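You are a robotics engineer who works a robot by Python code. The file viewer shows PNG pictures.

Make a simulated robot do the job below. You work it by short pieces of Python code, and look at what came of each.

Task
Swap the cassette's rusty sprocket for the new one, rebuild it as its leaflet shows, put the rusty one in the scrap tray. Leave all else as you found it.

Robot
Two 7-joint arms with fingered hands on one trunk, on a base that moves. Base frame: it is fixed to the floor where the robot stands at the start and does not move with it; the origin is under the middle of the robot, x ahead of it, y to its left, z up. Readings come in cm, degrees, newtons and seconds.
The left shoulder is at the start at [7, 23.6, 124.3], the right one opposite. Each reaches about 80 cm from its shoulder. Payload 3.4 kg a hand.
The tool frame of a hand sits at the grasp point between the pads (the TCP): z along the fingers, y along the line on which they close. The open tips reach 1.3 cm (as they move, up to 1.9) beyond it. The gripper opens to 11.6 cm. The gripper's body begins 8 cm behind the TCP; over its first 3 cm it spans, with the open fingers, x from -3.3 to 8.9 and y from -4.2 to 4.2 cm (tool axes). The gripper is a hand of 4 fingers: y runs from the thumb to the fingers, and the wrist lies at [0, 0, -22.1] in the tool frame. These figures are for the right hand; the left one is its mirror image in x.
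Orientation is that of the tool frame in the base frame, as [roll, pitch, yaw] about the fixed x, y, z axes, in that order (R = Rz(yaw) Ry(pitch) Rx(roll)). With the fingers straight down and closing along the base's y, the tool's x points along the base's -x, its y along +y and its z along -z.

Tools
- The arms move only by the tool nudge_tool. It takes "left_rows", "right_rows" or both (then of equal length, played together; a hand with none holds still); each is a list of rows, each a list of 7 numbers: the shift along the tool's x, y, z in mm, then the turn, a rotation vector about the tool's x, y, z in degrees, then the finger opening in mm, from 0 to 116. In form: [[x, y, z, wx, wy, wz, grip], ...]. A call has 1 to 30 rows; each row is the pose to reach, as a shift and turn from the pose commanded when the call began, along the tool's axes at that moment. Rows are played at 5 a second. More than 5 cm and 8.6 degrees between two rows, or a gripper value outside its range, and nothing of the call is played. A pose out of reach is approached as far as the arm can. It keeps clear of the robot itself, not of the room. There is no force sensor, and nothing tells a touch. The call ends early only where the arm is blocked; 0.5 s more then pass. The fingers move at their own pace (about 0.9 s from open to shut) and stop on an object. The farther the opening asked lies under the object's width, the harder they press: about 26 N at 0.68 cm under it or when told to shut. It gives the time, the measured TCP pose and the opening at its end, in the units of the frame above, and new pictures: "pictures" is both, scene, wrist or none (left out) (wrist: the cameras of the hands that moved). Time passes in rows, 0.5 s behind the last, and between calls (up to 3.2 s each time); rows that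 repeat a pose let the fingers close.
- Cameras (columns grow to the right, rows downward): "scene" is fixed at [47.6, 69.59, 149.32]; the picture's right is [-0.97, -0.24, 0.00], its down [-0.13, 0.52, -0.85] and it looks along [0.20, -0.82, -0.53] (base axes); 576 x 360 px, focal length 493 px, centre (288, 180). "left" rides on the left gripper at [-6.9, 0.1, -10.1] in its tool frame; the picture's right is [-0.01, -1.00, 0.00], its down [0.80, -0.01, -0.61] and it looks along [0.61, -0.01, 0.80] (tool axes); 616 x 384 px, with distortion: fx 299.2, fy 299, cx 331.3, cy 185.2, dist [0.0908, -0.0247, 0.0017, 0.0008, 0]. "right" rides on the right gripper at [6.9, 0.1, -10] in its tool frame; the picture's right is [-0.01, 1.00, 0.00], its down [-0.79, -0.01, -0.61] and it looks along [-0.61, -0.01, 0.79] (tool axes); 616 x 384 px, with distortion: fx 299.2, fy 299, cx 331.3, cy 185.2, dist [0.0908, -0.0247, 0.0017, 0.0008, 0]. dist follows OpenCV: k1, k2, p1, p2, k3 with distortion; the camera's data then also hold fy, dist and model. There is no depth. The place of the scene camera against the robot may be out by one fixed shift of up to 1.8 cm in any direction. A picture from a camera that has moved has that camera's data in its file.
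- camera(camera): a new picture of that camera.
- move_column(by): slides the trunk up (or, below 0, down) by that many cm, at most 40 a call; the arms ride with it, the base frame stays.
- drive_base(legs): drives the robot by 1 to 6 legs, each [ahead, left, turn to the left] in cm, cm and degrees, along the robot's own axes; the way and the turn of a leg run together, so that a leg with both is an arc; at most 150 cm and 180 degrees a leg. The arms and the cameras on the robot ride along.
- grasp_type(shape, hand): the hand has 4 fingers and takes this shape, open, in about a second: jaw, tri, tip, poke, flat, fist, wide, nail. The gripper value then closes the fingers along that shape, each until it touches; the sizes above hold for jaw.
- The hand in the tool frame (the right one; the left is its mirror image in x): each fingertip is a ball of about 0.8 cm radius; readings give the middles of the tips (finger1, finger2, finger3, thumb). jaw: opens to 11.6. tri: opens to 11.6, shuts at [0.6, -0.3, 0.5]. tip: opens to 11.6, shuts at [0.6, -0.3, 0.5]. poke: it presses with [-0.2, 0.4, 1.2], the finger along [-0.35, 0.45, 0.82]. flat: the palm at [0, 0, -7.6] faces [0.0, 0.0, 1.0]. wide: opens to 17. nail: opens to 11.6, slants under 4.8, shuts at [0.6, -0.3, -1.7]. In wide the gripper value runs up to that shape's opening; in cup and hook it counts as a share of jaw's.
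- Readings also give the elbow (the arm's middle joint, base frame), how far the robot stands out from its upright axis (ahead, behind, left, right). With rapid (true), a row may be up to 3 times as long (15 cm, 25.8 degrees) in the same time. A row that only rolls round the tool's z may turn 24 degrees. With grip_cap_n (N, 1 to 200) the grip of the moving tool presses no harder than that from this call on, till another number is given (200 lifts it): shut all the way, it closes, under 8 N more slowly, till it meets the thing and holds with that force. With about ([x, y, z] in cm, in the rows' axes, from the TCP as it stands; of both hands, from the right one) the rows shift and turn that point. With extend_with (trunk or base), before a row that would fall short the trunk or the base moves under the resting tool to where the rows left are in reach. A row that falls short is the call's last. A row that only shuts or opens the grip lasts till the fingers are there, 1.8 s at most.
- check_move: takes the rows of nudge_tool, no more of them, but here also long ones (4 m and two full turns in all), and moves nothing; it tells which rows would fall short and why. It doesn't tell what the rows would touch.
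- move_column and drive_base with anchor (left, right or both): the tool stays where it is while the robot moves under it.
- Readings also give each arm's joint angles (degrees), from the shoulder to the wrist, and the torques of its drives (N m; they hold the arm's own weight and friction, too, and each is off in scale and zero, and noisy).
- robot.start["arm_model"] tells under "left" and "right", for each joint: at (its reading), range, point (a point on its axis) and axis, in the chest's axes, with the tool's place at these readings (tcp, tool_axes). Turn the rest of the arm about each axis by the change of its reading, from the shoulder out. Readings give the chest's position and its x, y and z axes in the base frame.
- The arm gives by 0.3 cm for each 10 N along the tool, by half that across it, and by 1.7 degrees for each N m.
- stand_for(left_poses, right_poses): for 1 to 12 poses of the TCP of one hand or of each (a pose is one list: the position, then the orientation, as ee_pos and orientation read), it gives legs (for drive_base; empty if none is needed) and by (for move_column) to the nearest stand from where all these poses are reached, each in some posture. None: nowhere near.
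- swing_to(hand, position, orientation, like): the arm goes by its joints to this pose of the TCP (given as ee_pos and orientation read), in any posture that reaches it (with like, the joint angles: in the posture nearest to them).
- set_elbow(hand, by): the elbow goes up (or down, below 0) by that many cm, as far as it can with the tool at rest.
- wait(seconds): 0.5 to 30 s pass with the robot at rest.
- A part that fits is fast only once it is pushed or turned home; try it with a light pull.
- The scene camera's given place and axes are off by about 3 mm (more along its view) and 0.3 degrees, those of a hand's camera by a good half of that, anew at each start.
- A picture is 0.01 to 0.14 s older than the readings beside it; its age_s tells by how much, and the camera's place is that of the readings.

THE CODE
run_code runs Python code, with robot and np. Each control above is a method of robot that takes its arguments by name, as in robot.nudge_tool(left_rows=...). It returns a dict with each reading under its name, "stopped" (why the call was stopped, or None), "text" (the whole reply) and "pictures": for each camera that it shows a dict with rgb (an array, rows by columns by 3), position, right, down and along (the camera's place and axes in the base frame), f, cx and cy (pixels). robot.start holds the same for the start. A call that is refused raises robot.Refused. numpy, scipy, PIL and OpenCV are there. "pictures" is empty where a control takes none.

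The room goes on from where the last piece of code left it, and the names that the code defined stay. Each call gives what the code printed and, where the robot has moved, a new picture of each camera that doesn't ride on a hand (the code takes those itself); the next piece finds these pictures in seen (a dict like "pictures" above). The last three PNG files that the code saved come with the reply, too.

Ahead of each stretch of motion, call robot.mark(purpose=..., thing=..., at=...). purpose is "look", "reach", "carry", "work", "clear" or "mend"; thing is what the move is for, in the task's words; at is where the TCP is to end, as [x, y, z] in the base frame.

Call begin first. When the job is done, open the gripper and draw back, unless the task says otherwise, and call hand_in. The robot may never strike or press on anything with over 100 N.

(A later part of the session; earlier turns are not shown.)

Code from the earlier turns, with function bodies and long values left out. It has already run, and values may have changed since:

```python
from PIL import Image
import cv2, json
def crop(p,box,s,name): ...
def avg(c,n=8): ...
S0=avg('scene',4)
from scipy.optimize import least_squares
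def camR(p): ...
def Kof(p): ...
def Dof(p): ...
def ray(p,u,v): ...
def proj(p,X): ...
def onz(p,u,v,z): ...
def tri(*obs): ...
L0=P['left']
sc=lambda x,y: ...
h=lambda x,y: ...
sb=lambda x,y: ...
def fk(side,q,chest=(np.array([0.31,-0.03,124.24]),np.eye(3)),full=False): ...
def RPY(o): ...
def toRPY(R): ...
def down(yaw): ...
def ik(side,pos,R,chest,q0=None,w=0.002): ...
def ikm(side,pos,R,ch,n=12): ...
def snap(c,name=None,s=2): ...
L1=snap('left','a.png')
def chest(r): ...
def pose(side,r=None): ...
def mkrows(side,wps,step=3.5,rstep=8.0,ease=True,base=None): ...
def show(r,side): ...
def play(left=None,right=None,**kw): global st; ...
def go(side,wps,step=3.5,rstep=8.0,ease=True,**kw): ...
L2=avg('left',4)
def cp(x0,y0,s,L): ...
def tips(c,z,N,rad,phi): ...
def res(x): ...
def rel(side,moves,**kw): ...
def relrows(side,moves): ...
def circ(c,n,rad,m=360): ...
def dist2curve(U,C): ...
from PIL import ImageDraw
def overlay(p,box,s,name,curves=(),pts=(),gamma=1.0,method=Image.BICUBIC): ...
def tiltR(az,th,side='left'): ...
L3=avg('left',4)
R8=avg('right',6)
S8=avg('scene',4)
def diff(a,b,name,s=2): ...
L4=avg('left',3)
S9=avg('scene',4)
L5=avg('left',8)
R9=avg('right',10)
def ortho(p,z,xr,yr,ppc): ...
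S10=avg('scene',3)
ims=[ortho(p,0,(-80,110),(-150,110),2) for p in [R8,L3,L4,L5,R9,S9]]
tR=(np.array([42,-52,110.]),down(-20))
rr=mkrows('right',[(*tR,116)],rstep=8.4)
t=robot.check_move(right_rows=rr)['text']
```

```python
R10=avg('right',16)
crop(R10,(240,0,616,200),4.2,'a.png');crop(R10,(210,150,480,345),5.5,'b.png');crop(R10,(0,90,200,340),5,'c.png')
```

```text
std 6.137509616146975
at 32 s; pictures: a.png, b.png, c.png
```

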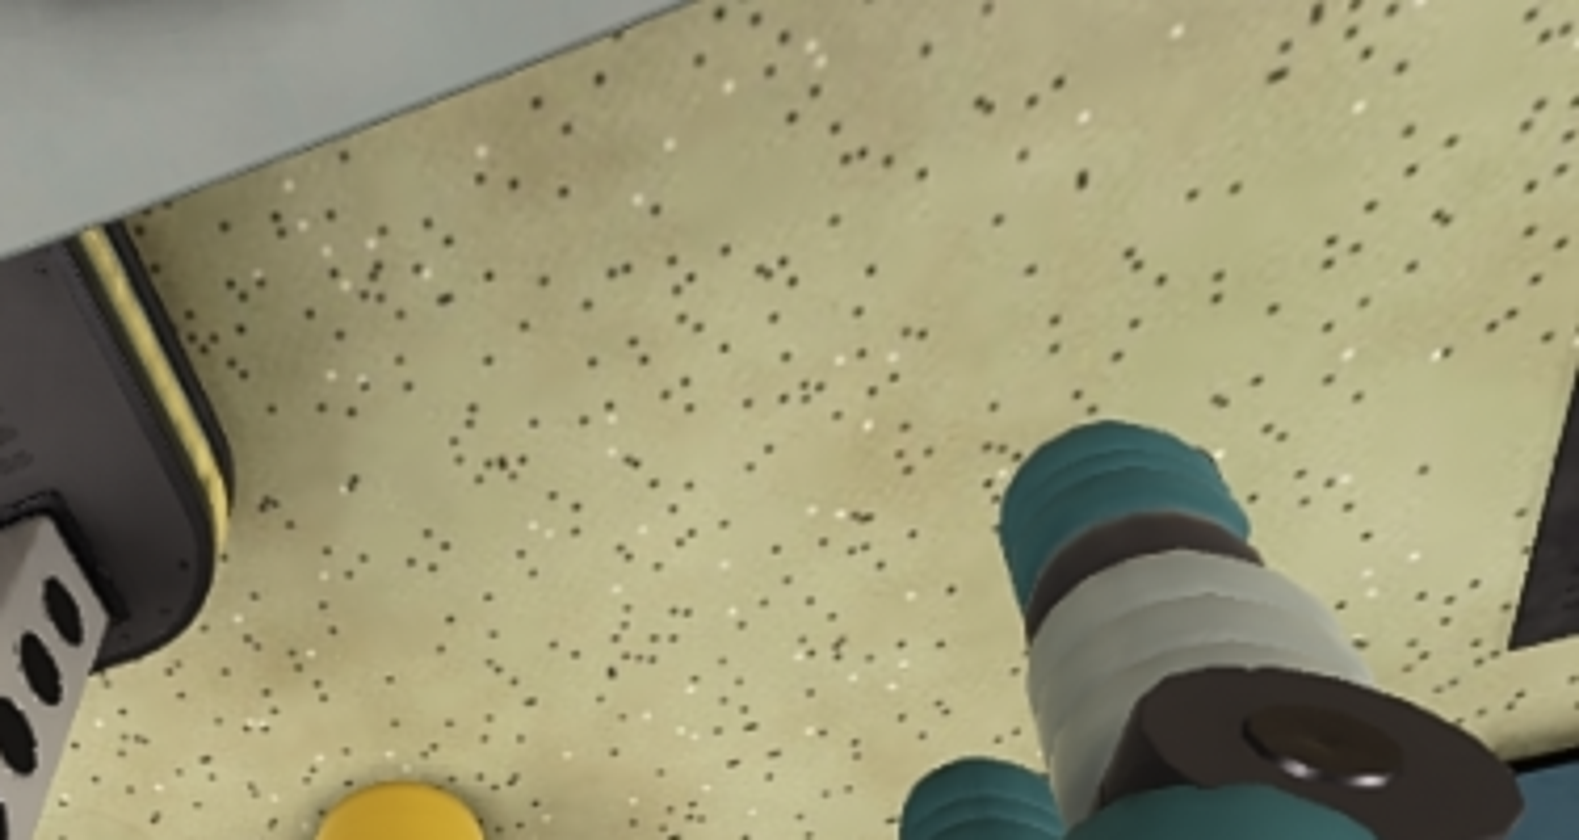

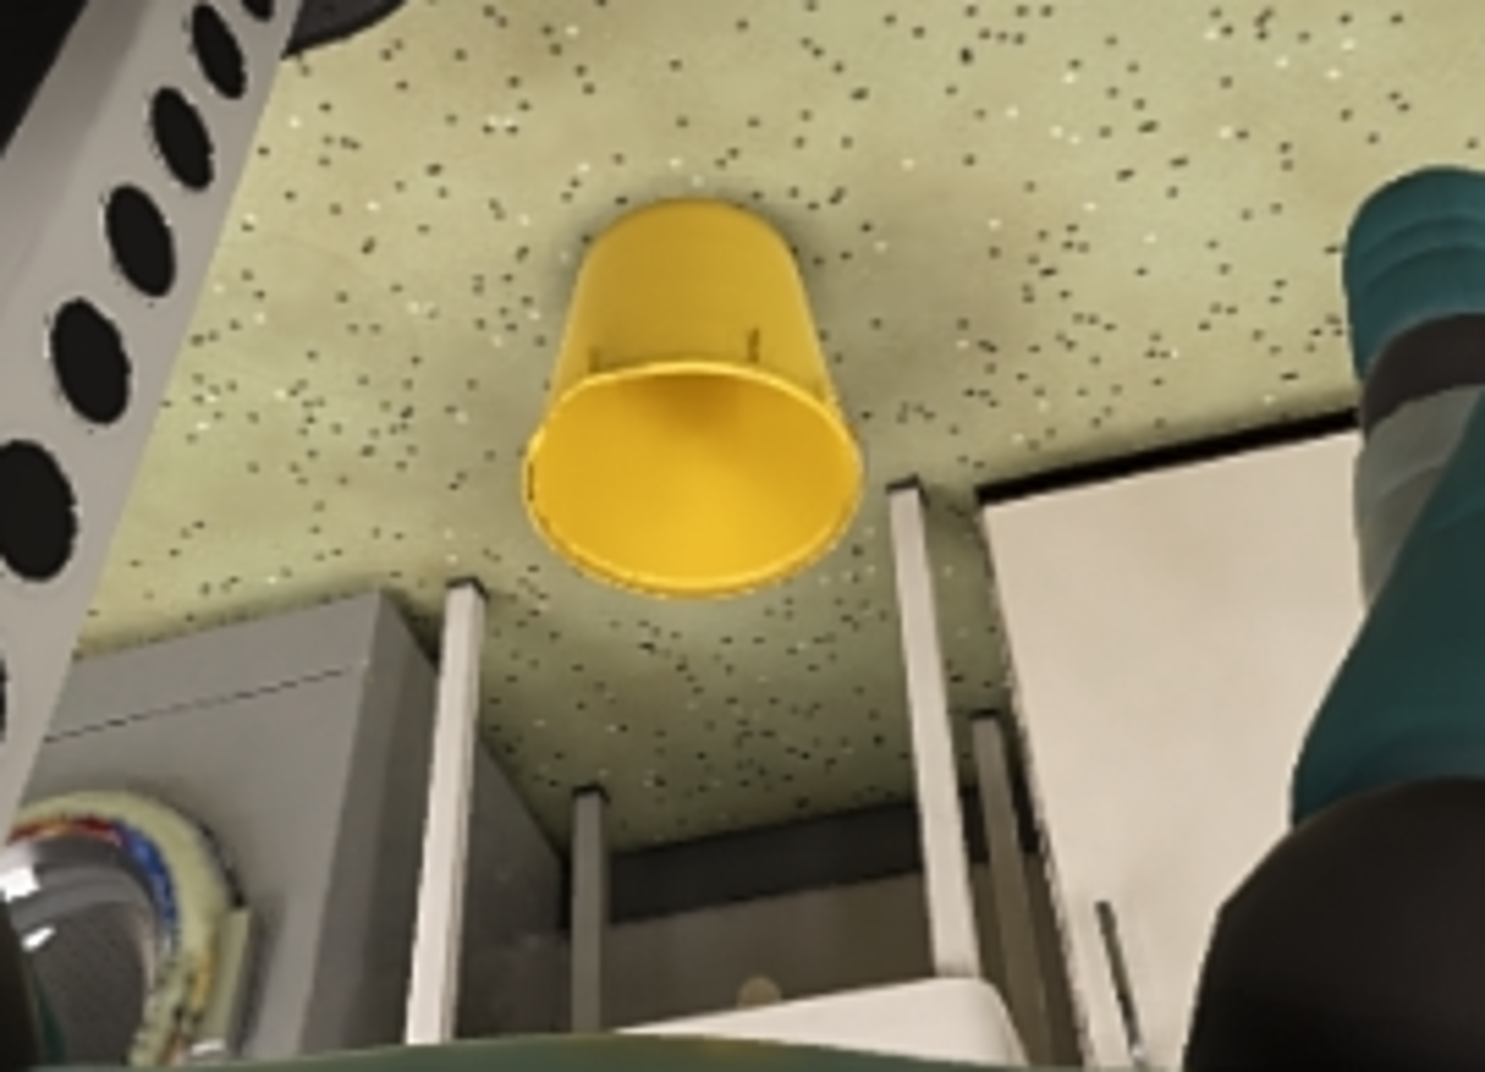

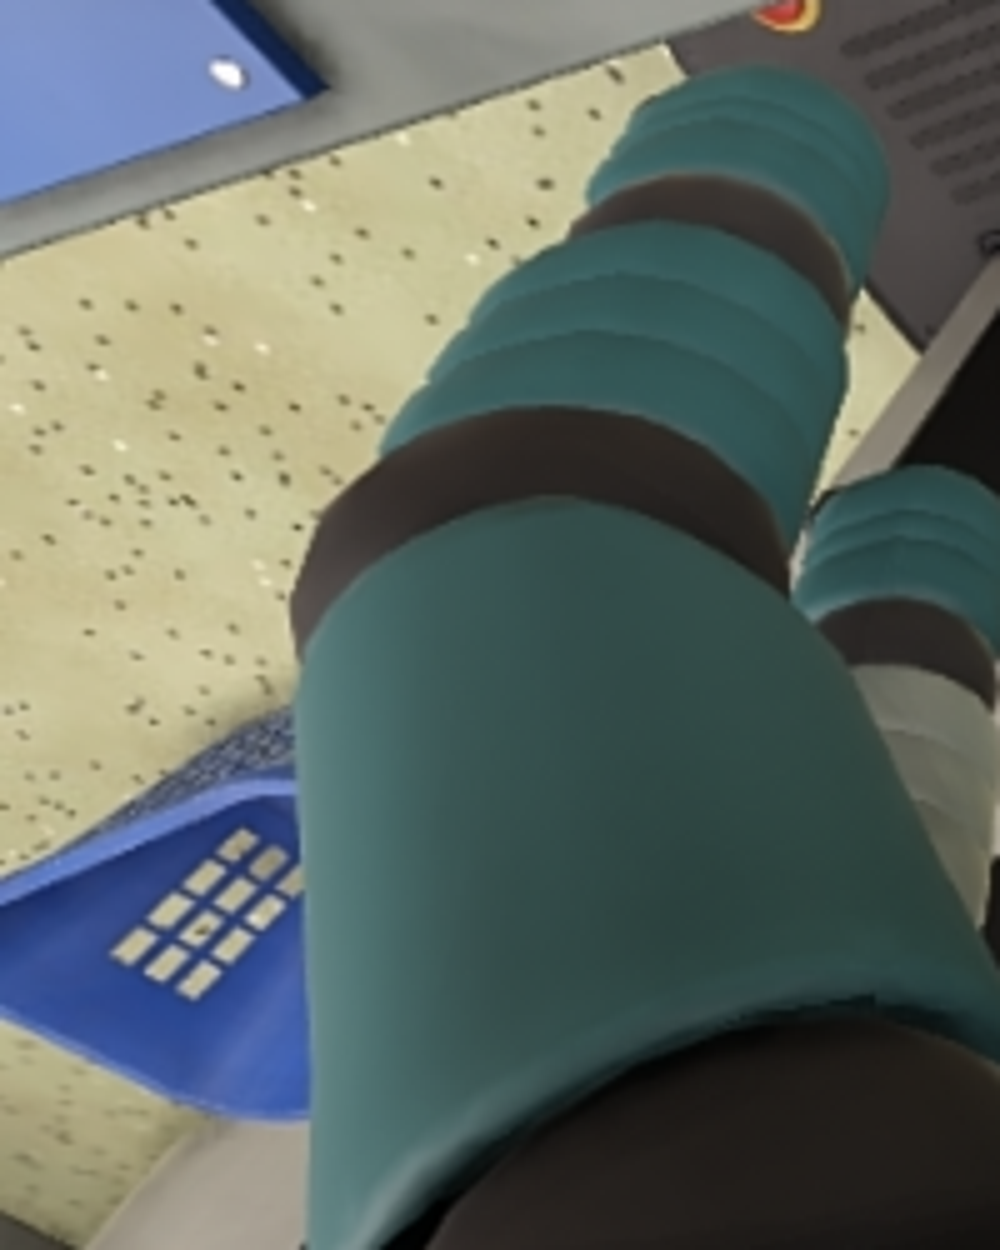

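```python
def floormask(im):
    h_=cv2.cvtColor(cv2.GaussianBlur(im,(0,0),2),cv2.COLOR_RGB2HSV).astype(int)
    m=((h_[...,0]>18)&(h_[...,0]<45)&(h_[...,1]>45)&(h_[...,1]<120)&(h_[...,2]>70)).astype(np.uint8)
    m=cv2.morphologyEx(m,cv2.MORPH_OPEN,np.ones((9,9),np.uint8));return cv2.morphologyEx(m,cv2.MORPH_CLOSE,np.ones((15,15),np.uint8))>0
def mosaic(ps,name,xr=(-130,130),yr=(-200,130),ppc=4):
    out=None
    for p in ps:
        im=ortho(p,0,xr,yr,ppc);m=floormask(im)
        if out is None: out=np.zeros_like(im)
        out[m]=im[m]
    im=Image.fromarray(out);d=ImageDraw.Draw(im)
    for x in range(-100,130,50): d.text((2,(xr[1]-x)*ppc),str(x),fill='red')
    for y in range(-150,130,50): d.text(((yr[1]-y)*ppc,2),str(y),fill='red')
    im.save(name)
mosaic([L3,S8,S9,R8,L4,R9,L5,R10],'a.png')
crop(L5,(300,0,616,240),4.5,'b.png')
```

```text
at 32 s; pictures: a.png, b.png
```

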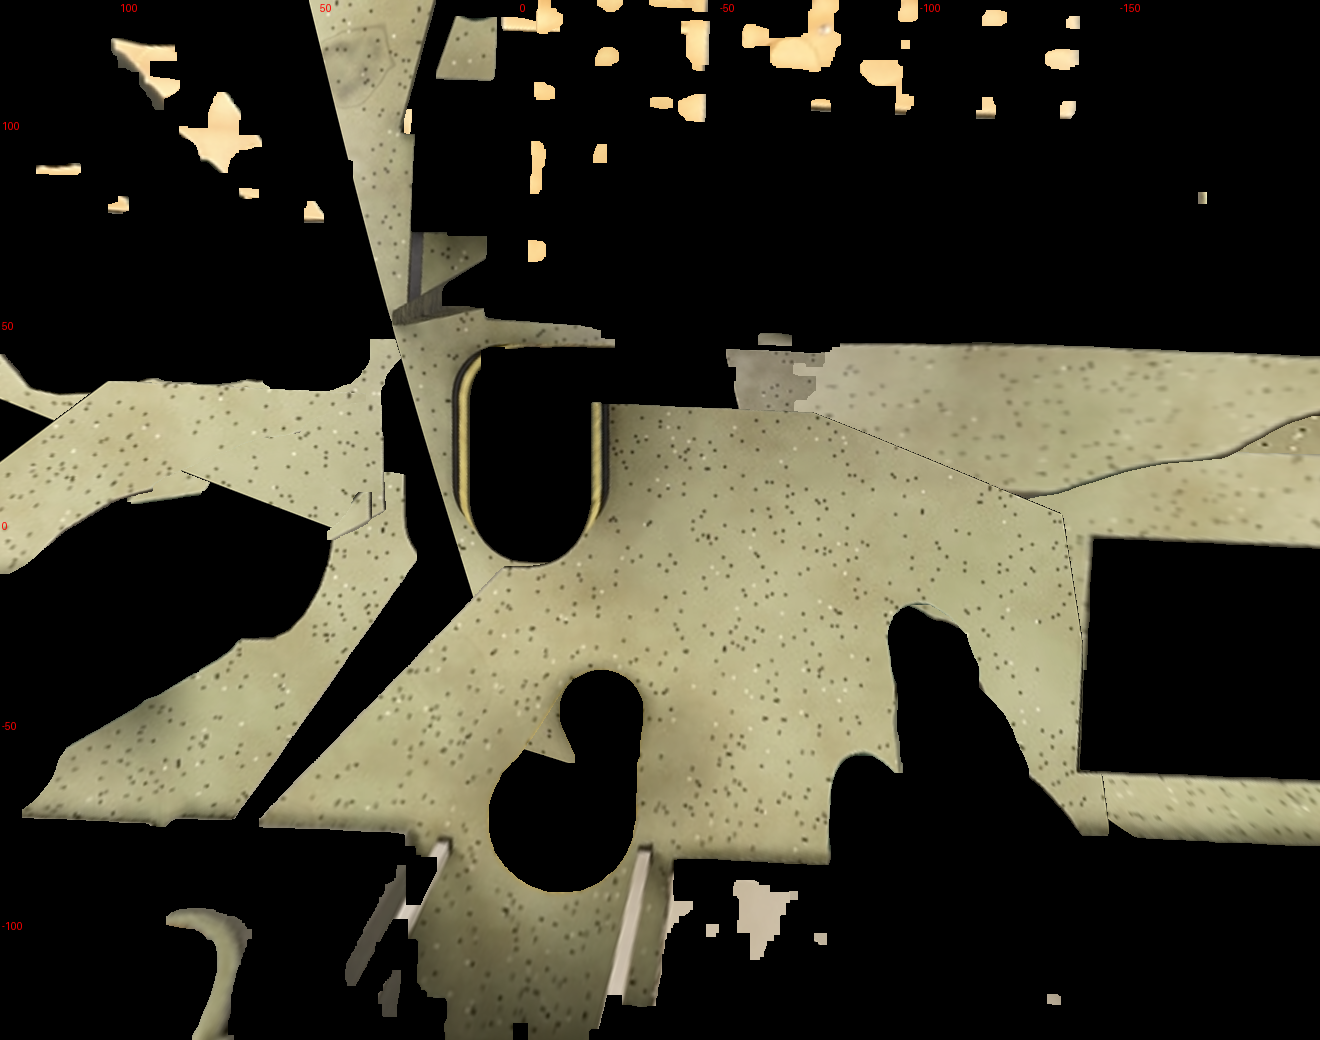

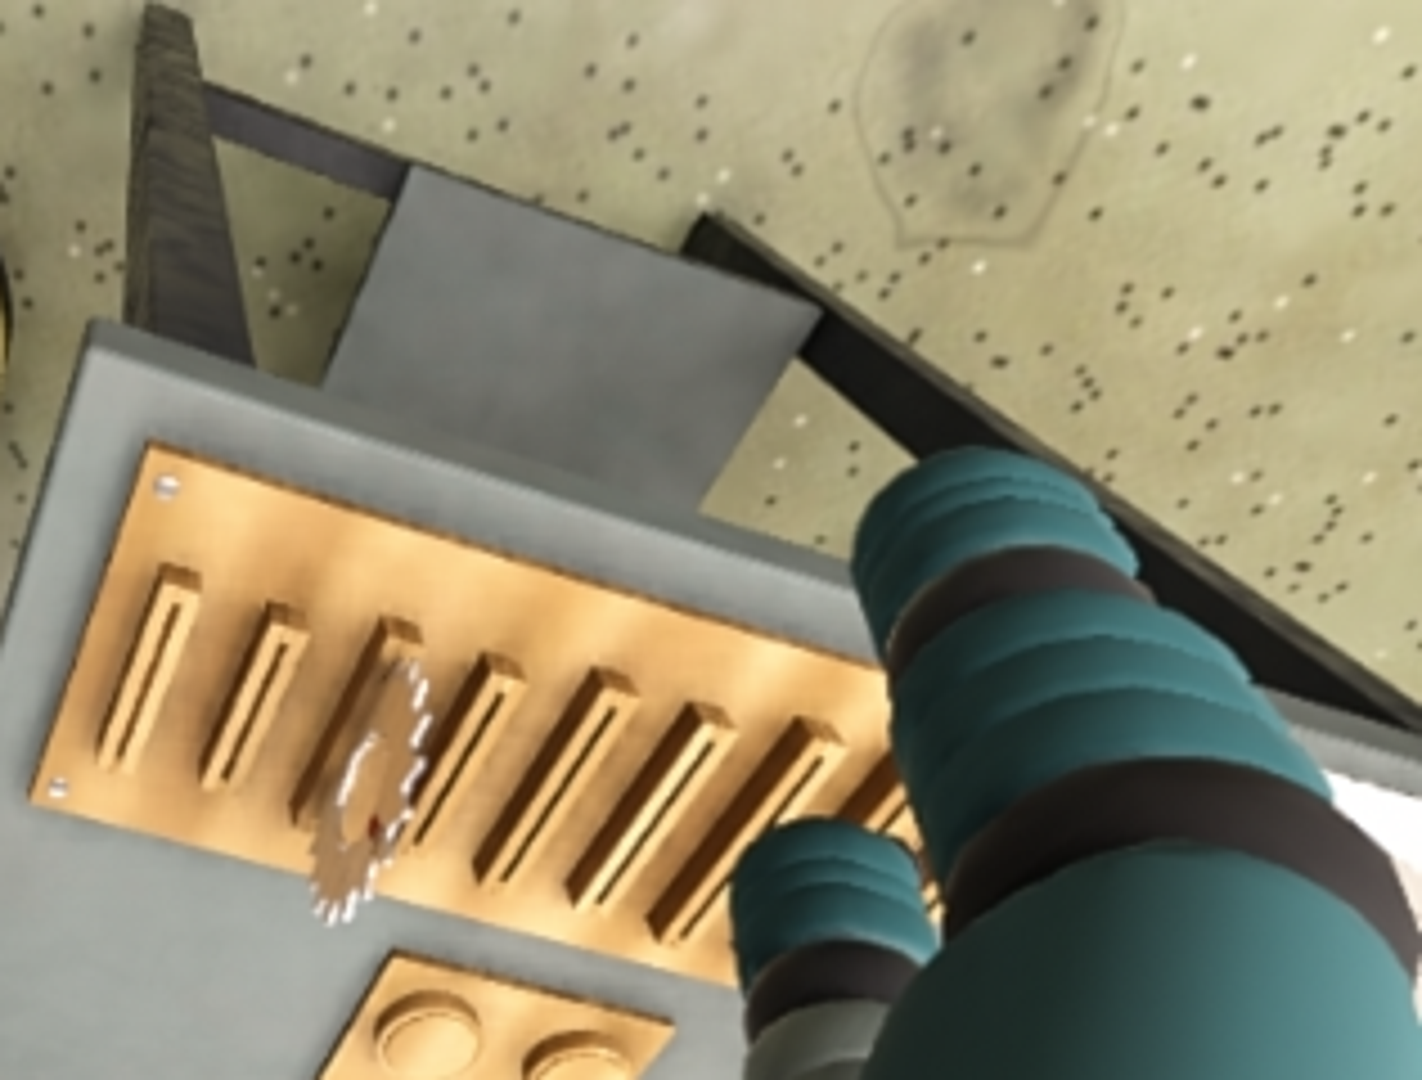

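```python
tR=(np.array([31,-60,92.]),down(-130))
rr=mkrows('right',[([35,-58,106],down(-60),116),(*tR,116)],rstep=8.4)
t=robot.check_move(right_rows=rr)['text'];print(t)
if 'short' not in t:
    robot.mark(purpose='mend',thing='end cap',at=tR[0].tolist())
    play(right=rr)
    R11=avg('right',8);crop(R11,(0,0,616,384),2.5,'b.png')
```

```text
right hand would fall short: row 7, 8, 9, 10, 11, 12 (row 7: joint 2 at its end (1 is at the shoulder); short by 0.8 cm and 3.0 degrees; another posture of the arm reaches the last pose; with extend_with the robot looks for a place from which the rows are in reach)
right fingertips at the last pose, as now bent (base frame): [[24.7, -57.3, 91.5], [27.2, -54.4, 91.4], [37.3, -62.8, 91.4], [34.8, -65.7, 91.4]]
at 32 s; pictures: scene
```

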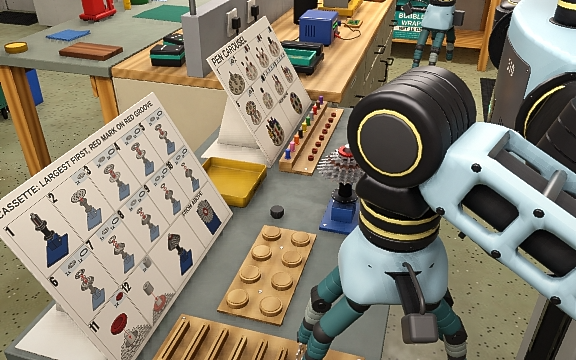

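```python
for tp,yaw in [([35,-62,98],-135),([37,-62,100],-140),([38,-60,102],-150)]:
    tR=(np.array(tp,float),down(yaw))
    rr=mkrows('right',[(*tR,116)],rstep=8.4)
    t=robot.check_move(right_rows=rr)['text'];print(tp,t)
    if 'short' not in t:
        robot.mark(purpose='mend',thing='end cap',at=tR[0].tolist())
        play(right=rr)
        R11=avg('right',8);crop(R11,(0,0,616,384),2.5,'b.png');break
```

```text
[35, -62, 98] every row is in reach
right fingertips at the last pose, as now bent (base frame): [[29.0, -58.7, 97.5], [31.7, -56.0, 97.4], [41.0, -65.3, 97.4], [38.3, -68.0, 97.4]]
right t 35.1 pos [34.85, -62.11, 97.97] ori [-179.8, 0.0, -135.2] w 11.52 q [87.6, 141.1, -99.4, 114.1, -92.8, 79.2, 18.4] stopped None
std 4.655436300076377
at 35 s; pictures: scene, b.png
```

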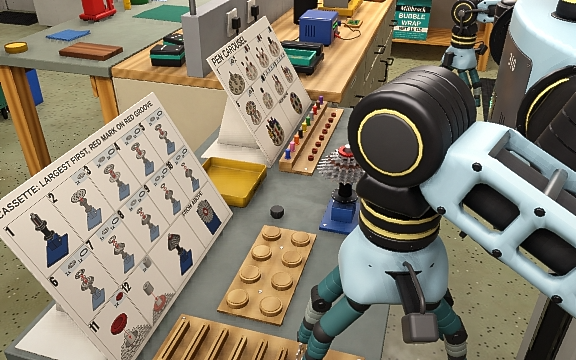

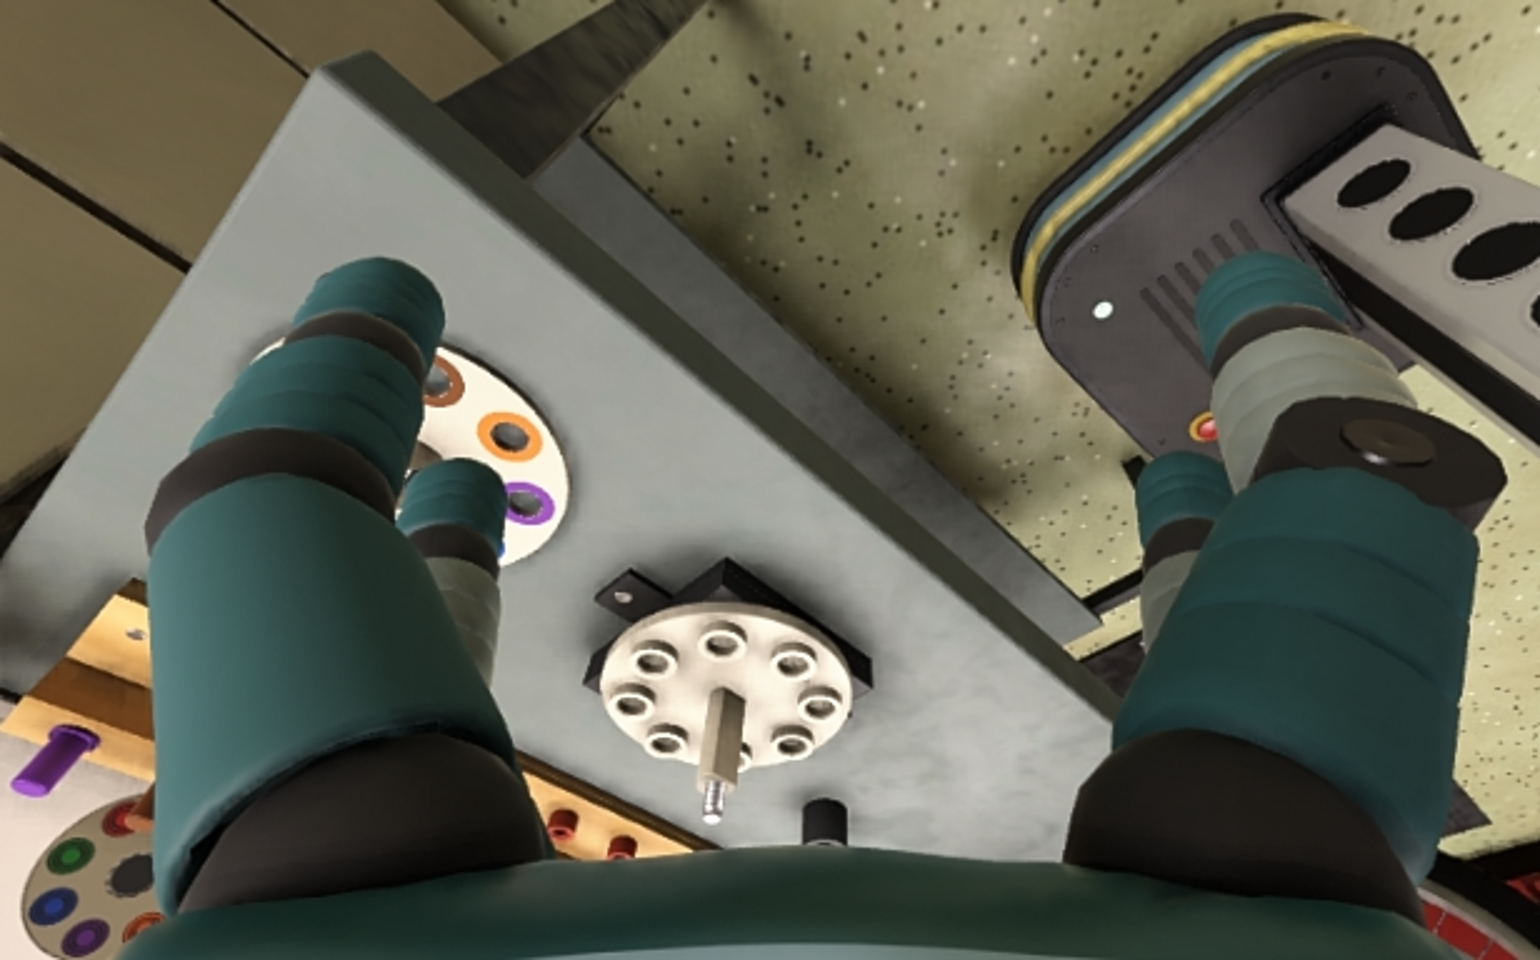

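```python
R11=avg('right',16)
g=dict(R11);g['rgb']=(np.clip(R11['rgb']/255.,0,1)**0.75*255).astype(np.uint8)
crop(g,(220,0,480,270),5,'a.png')
im=ortho(g,0,(0,100),(-90,60),9);Image.fromarray(im).save('b.png')
crop(g,(500,0,616,384),3.5,'c.png')
```

```text
std 4.06179172054868
at 35 s; pictures: a.png, b.png, c.png
```

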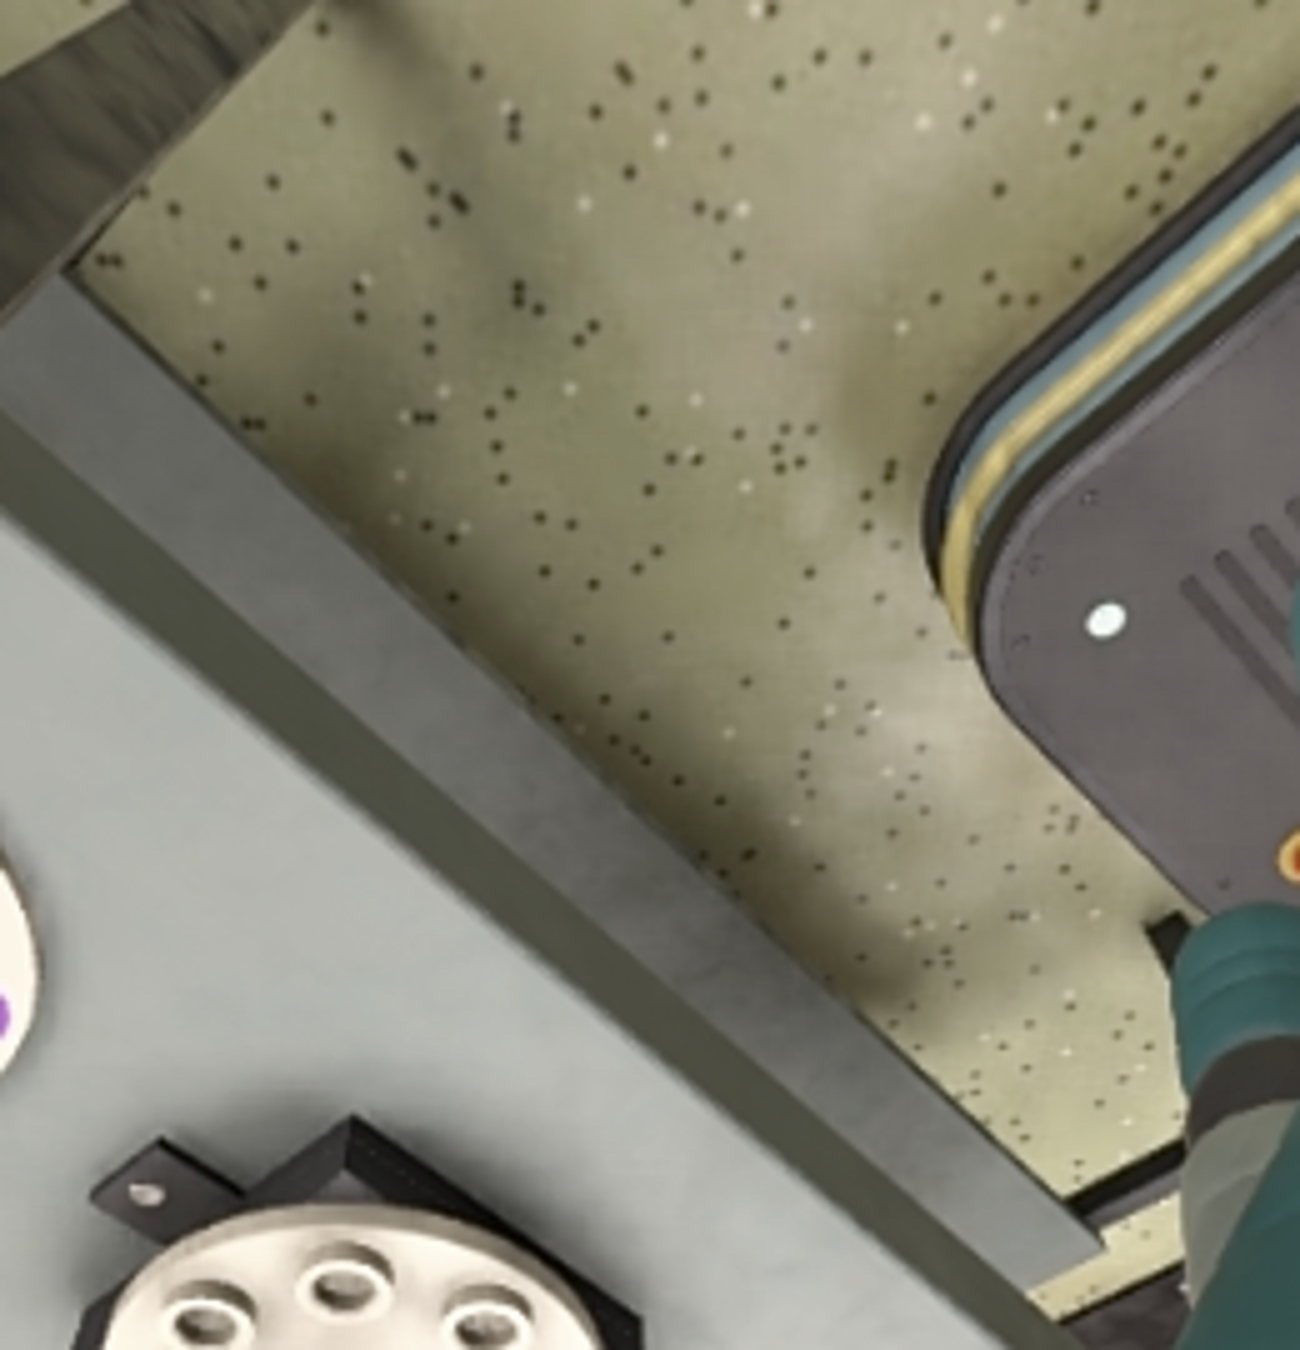

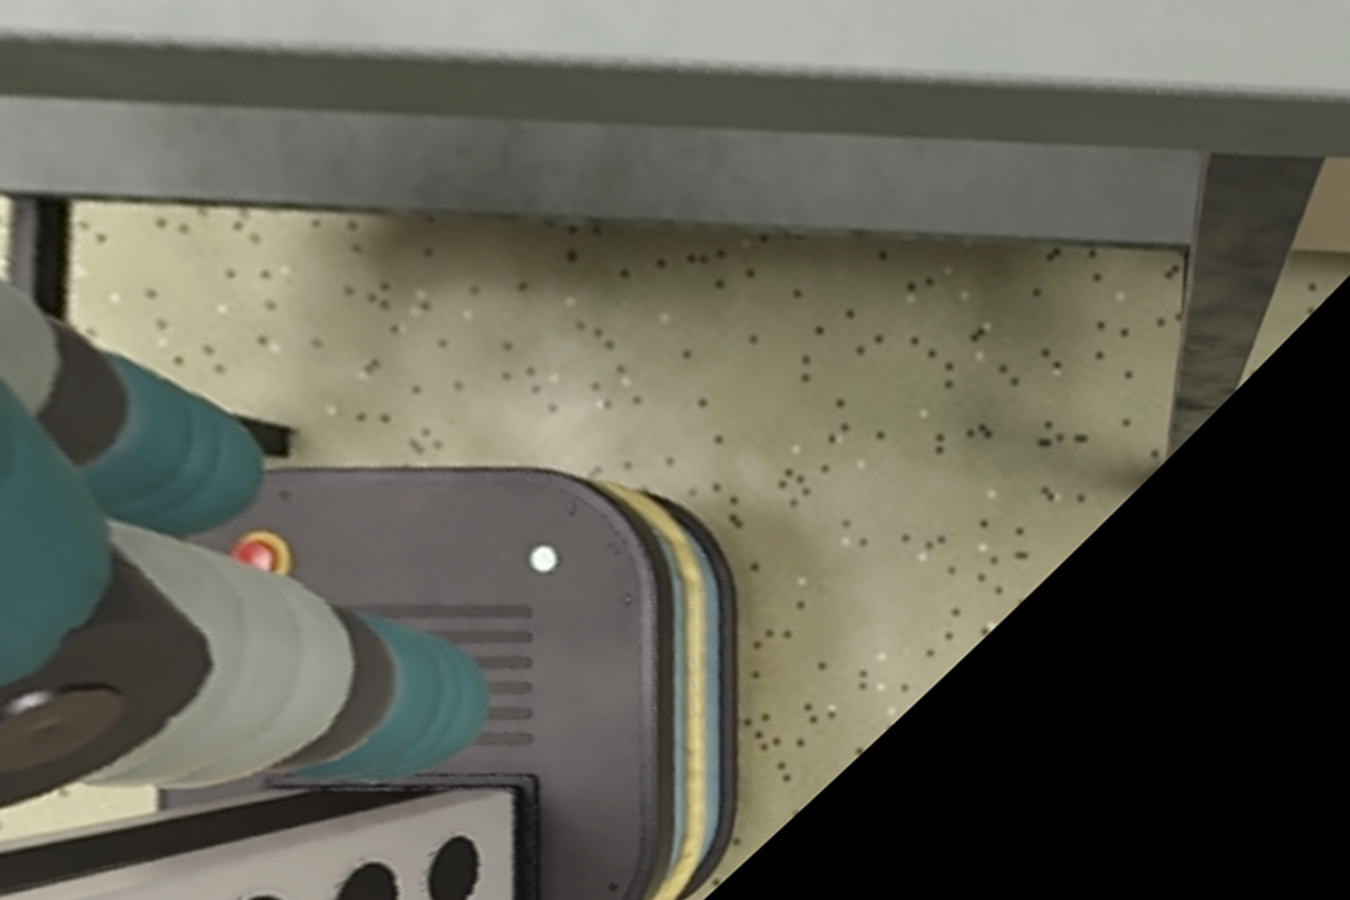

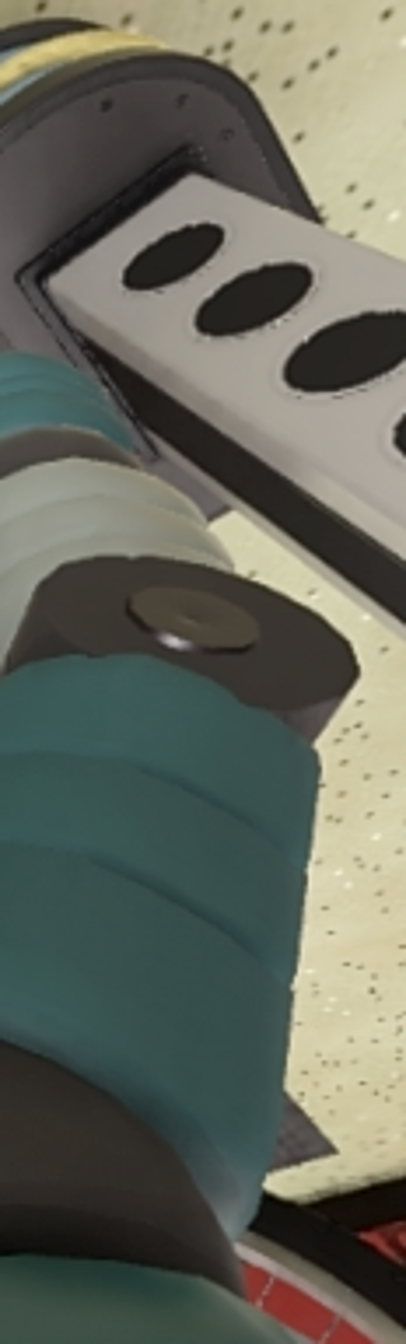

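```python
tL=(np.array([42,48,106.]),down(-165))
rl=mkrows('left',[(*tL,116)],rstep=8.4)
t=robot.check_move(left_rows=rl)['text'];print(t)
if 'short' not in t:
    robot.mark(purpose='mend',thing='end cap',at=tL[0].tolist())
    play(left=rl)
    L6=avg('left',12);crop(L6,(0,0,616,384),2.5,'a.png')
    S11=avg('scene',6);diff(S0,S11,'b.png')
```

```text
every row is in reach
left fingertips at the last pose, as now bent (base frame): [[42.3, 54.8, 105.5], [38.6, 53.9, 105.5], [42.1, 41.1, 105.5], [45.7, 42.1, 105.5]]
left t 38.8 pos [42.11, 47.87, 105.99] ori [180.0, 0.2, -165.1] w 11.59 q [92.1, 133.0, -85.6, 128.2, -87.3, 95.4, -80.0] stopped None
std 4.194911824789704
std 0.6582622013109612
at 39 s; pictures: scene, a.png, b.png
```

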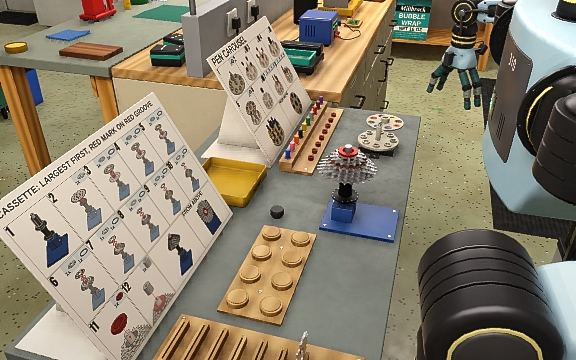

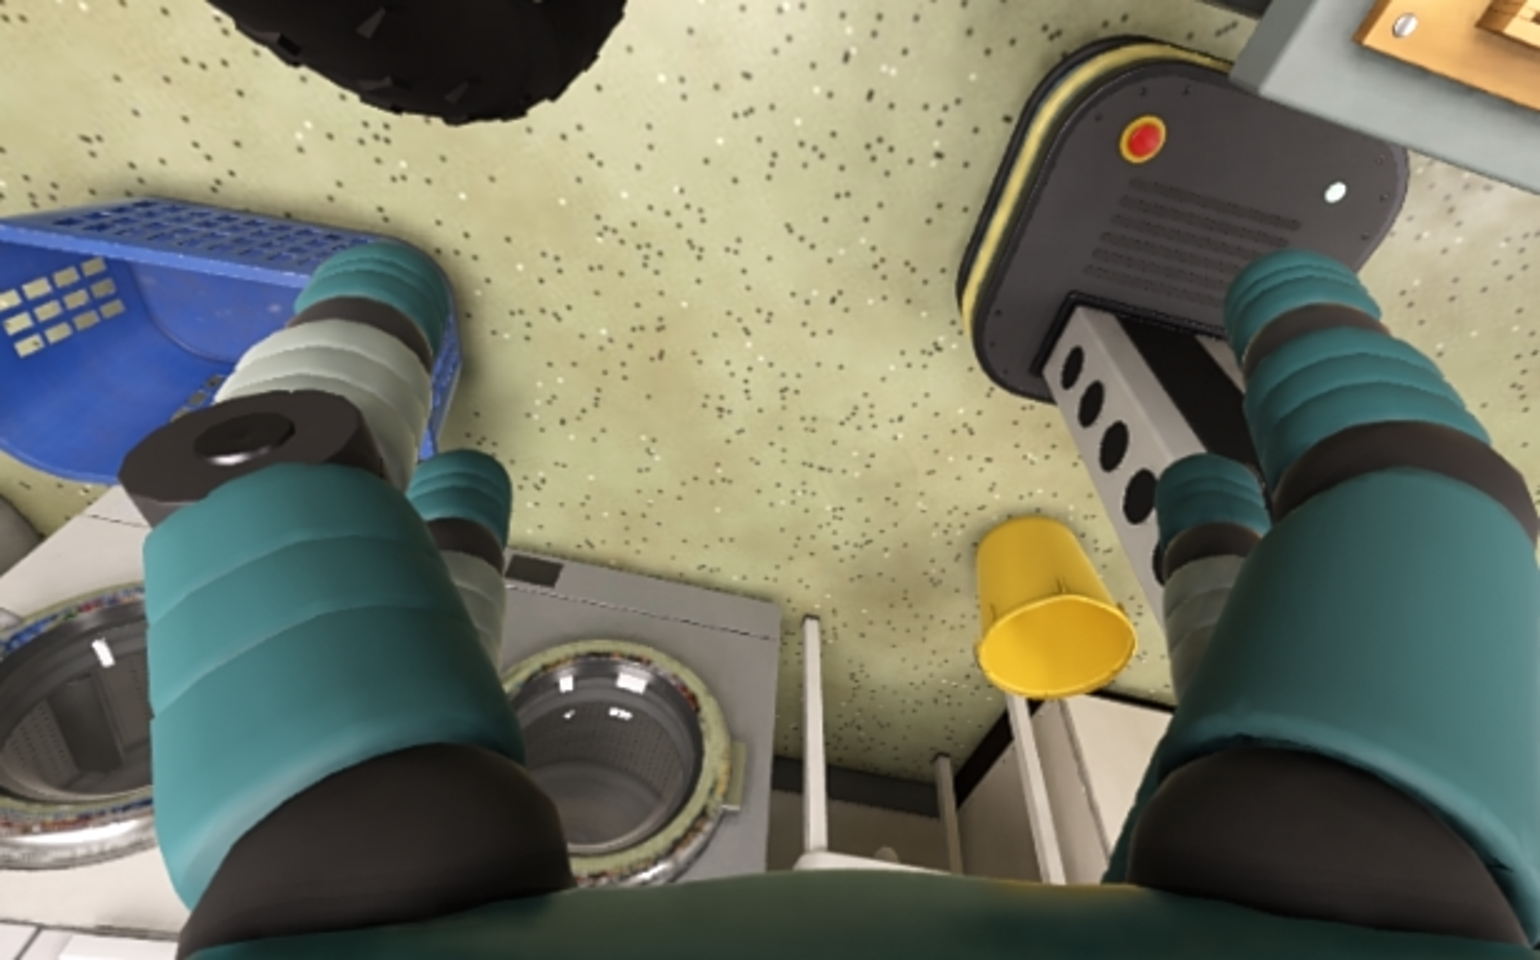

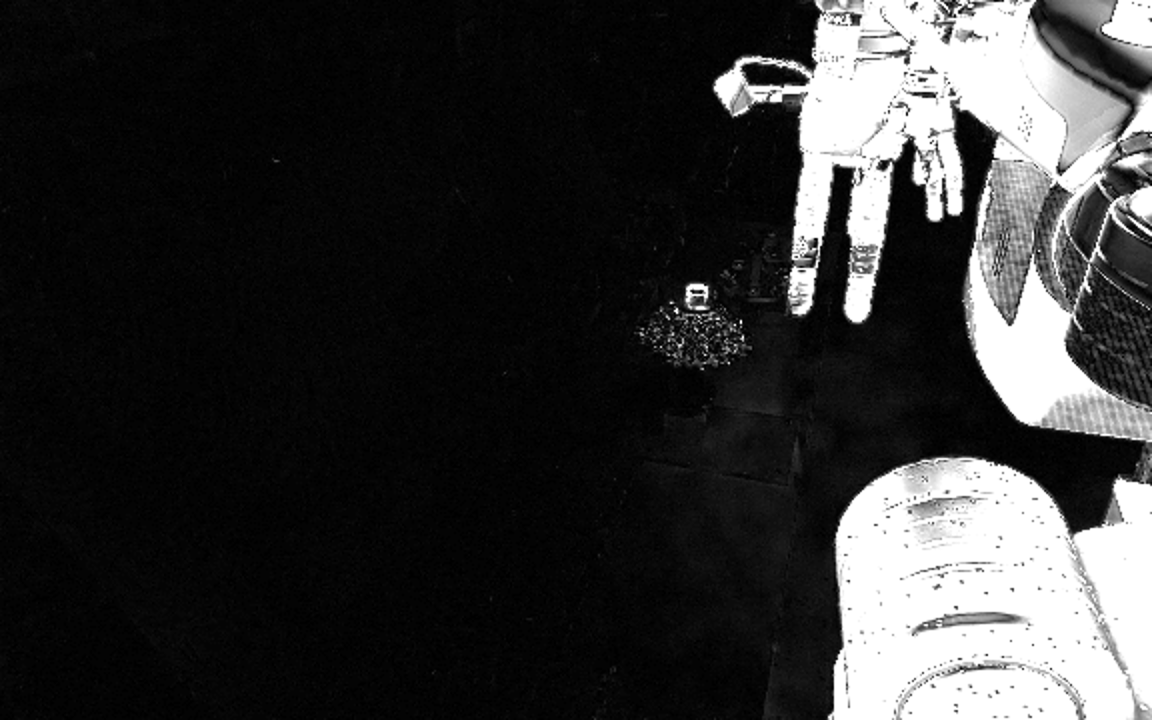

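```python
rim=[(L1,[h(*q) for q in [(92,5),(105,60),(107,120),(98,180),(75,235),(40,282),(5,310)]]),
     (L2,[h(*q) for q in [(262,5),(275,80),(279,150),(262,230),(215,300),(110,430),(50,480),(5,505)]])]
def f(x):
    n=[np.sin(x[3]),np.cos(x[3]),0];C=circ(x[:3],np.array(n)+[0,0,1e-3],x[4],200)
    out=[]
    for p,U in rim:
        for u in U:
            o,d=ray(p,*u);t=((x[:3]-o)@n)/(d@n);out.append((np.linalg.norm(o+t*d-x[:3])-x[4])*30/t)
    return np.r_[out,(x[4]-30)*.3]
s=least_squares(f,[80,60,70,0,30]);print(s.x,s.fun)
print(L6['position'],ray(L6,185,50),ray(L6,85,2),ray(L6,250,2))
a=ortho(L0,0,(-90,50),(-90,110),7);b=ortho(L6,0,(-90,50),(-90,110),7)
Image.fromarray(a).save('a.png');Image.fromarray(b).save('b.png')
mosaic([L3,S8,S9,R8,L4,R9,L5,R10,R11,L6],'c.png')
```

```text
[74.11 57.47 81.74  0.03 30.16] [-0.17 -0.05 -0.03  0.03  0.1   0.17  0.13 -0.13  0.15  0.39  0.16 -0.68 -0.22  0.12  0.14  0.05]
[ 48.93  49.76 115.94] (array([ 48.93,  49.76, 115.94]), array([-0.31,  0.33, -0.89])) (array([ 48.93,  49.76, 115.94]), array([-0.25,  0.51, -0.82])) (array([ 48.93,  49.76, 115.94]), array([-0.17,  0.18, -0.97]))
at 39 s; pictures: a.png, b.png, c.png
```

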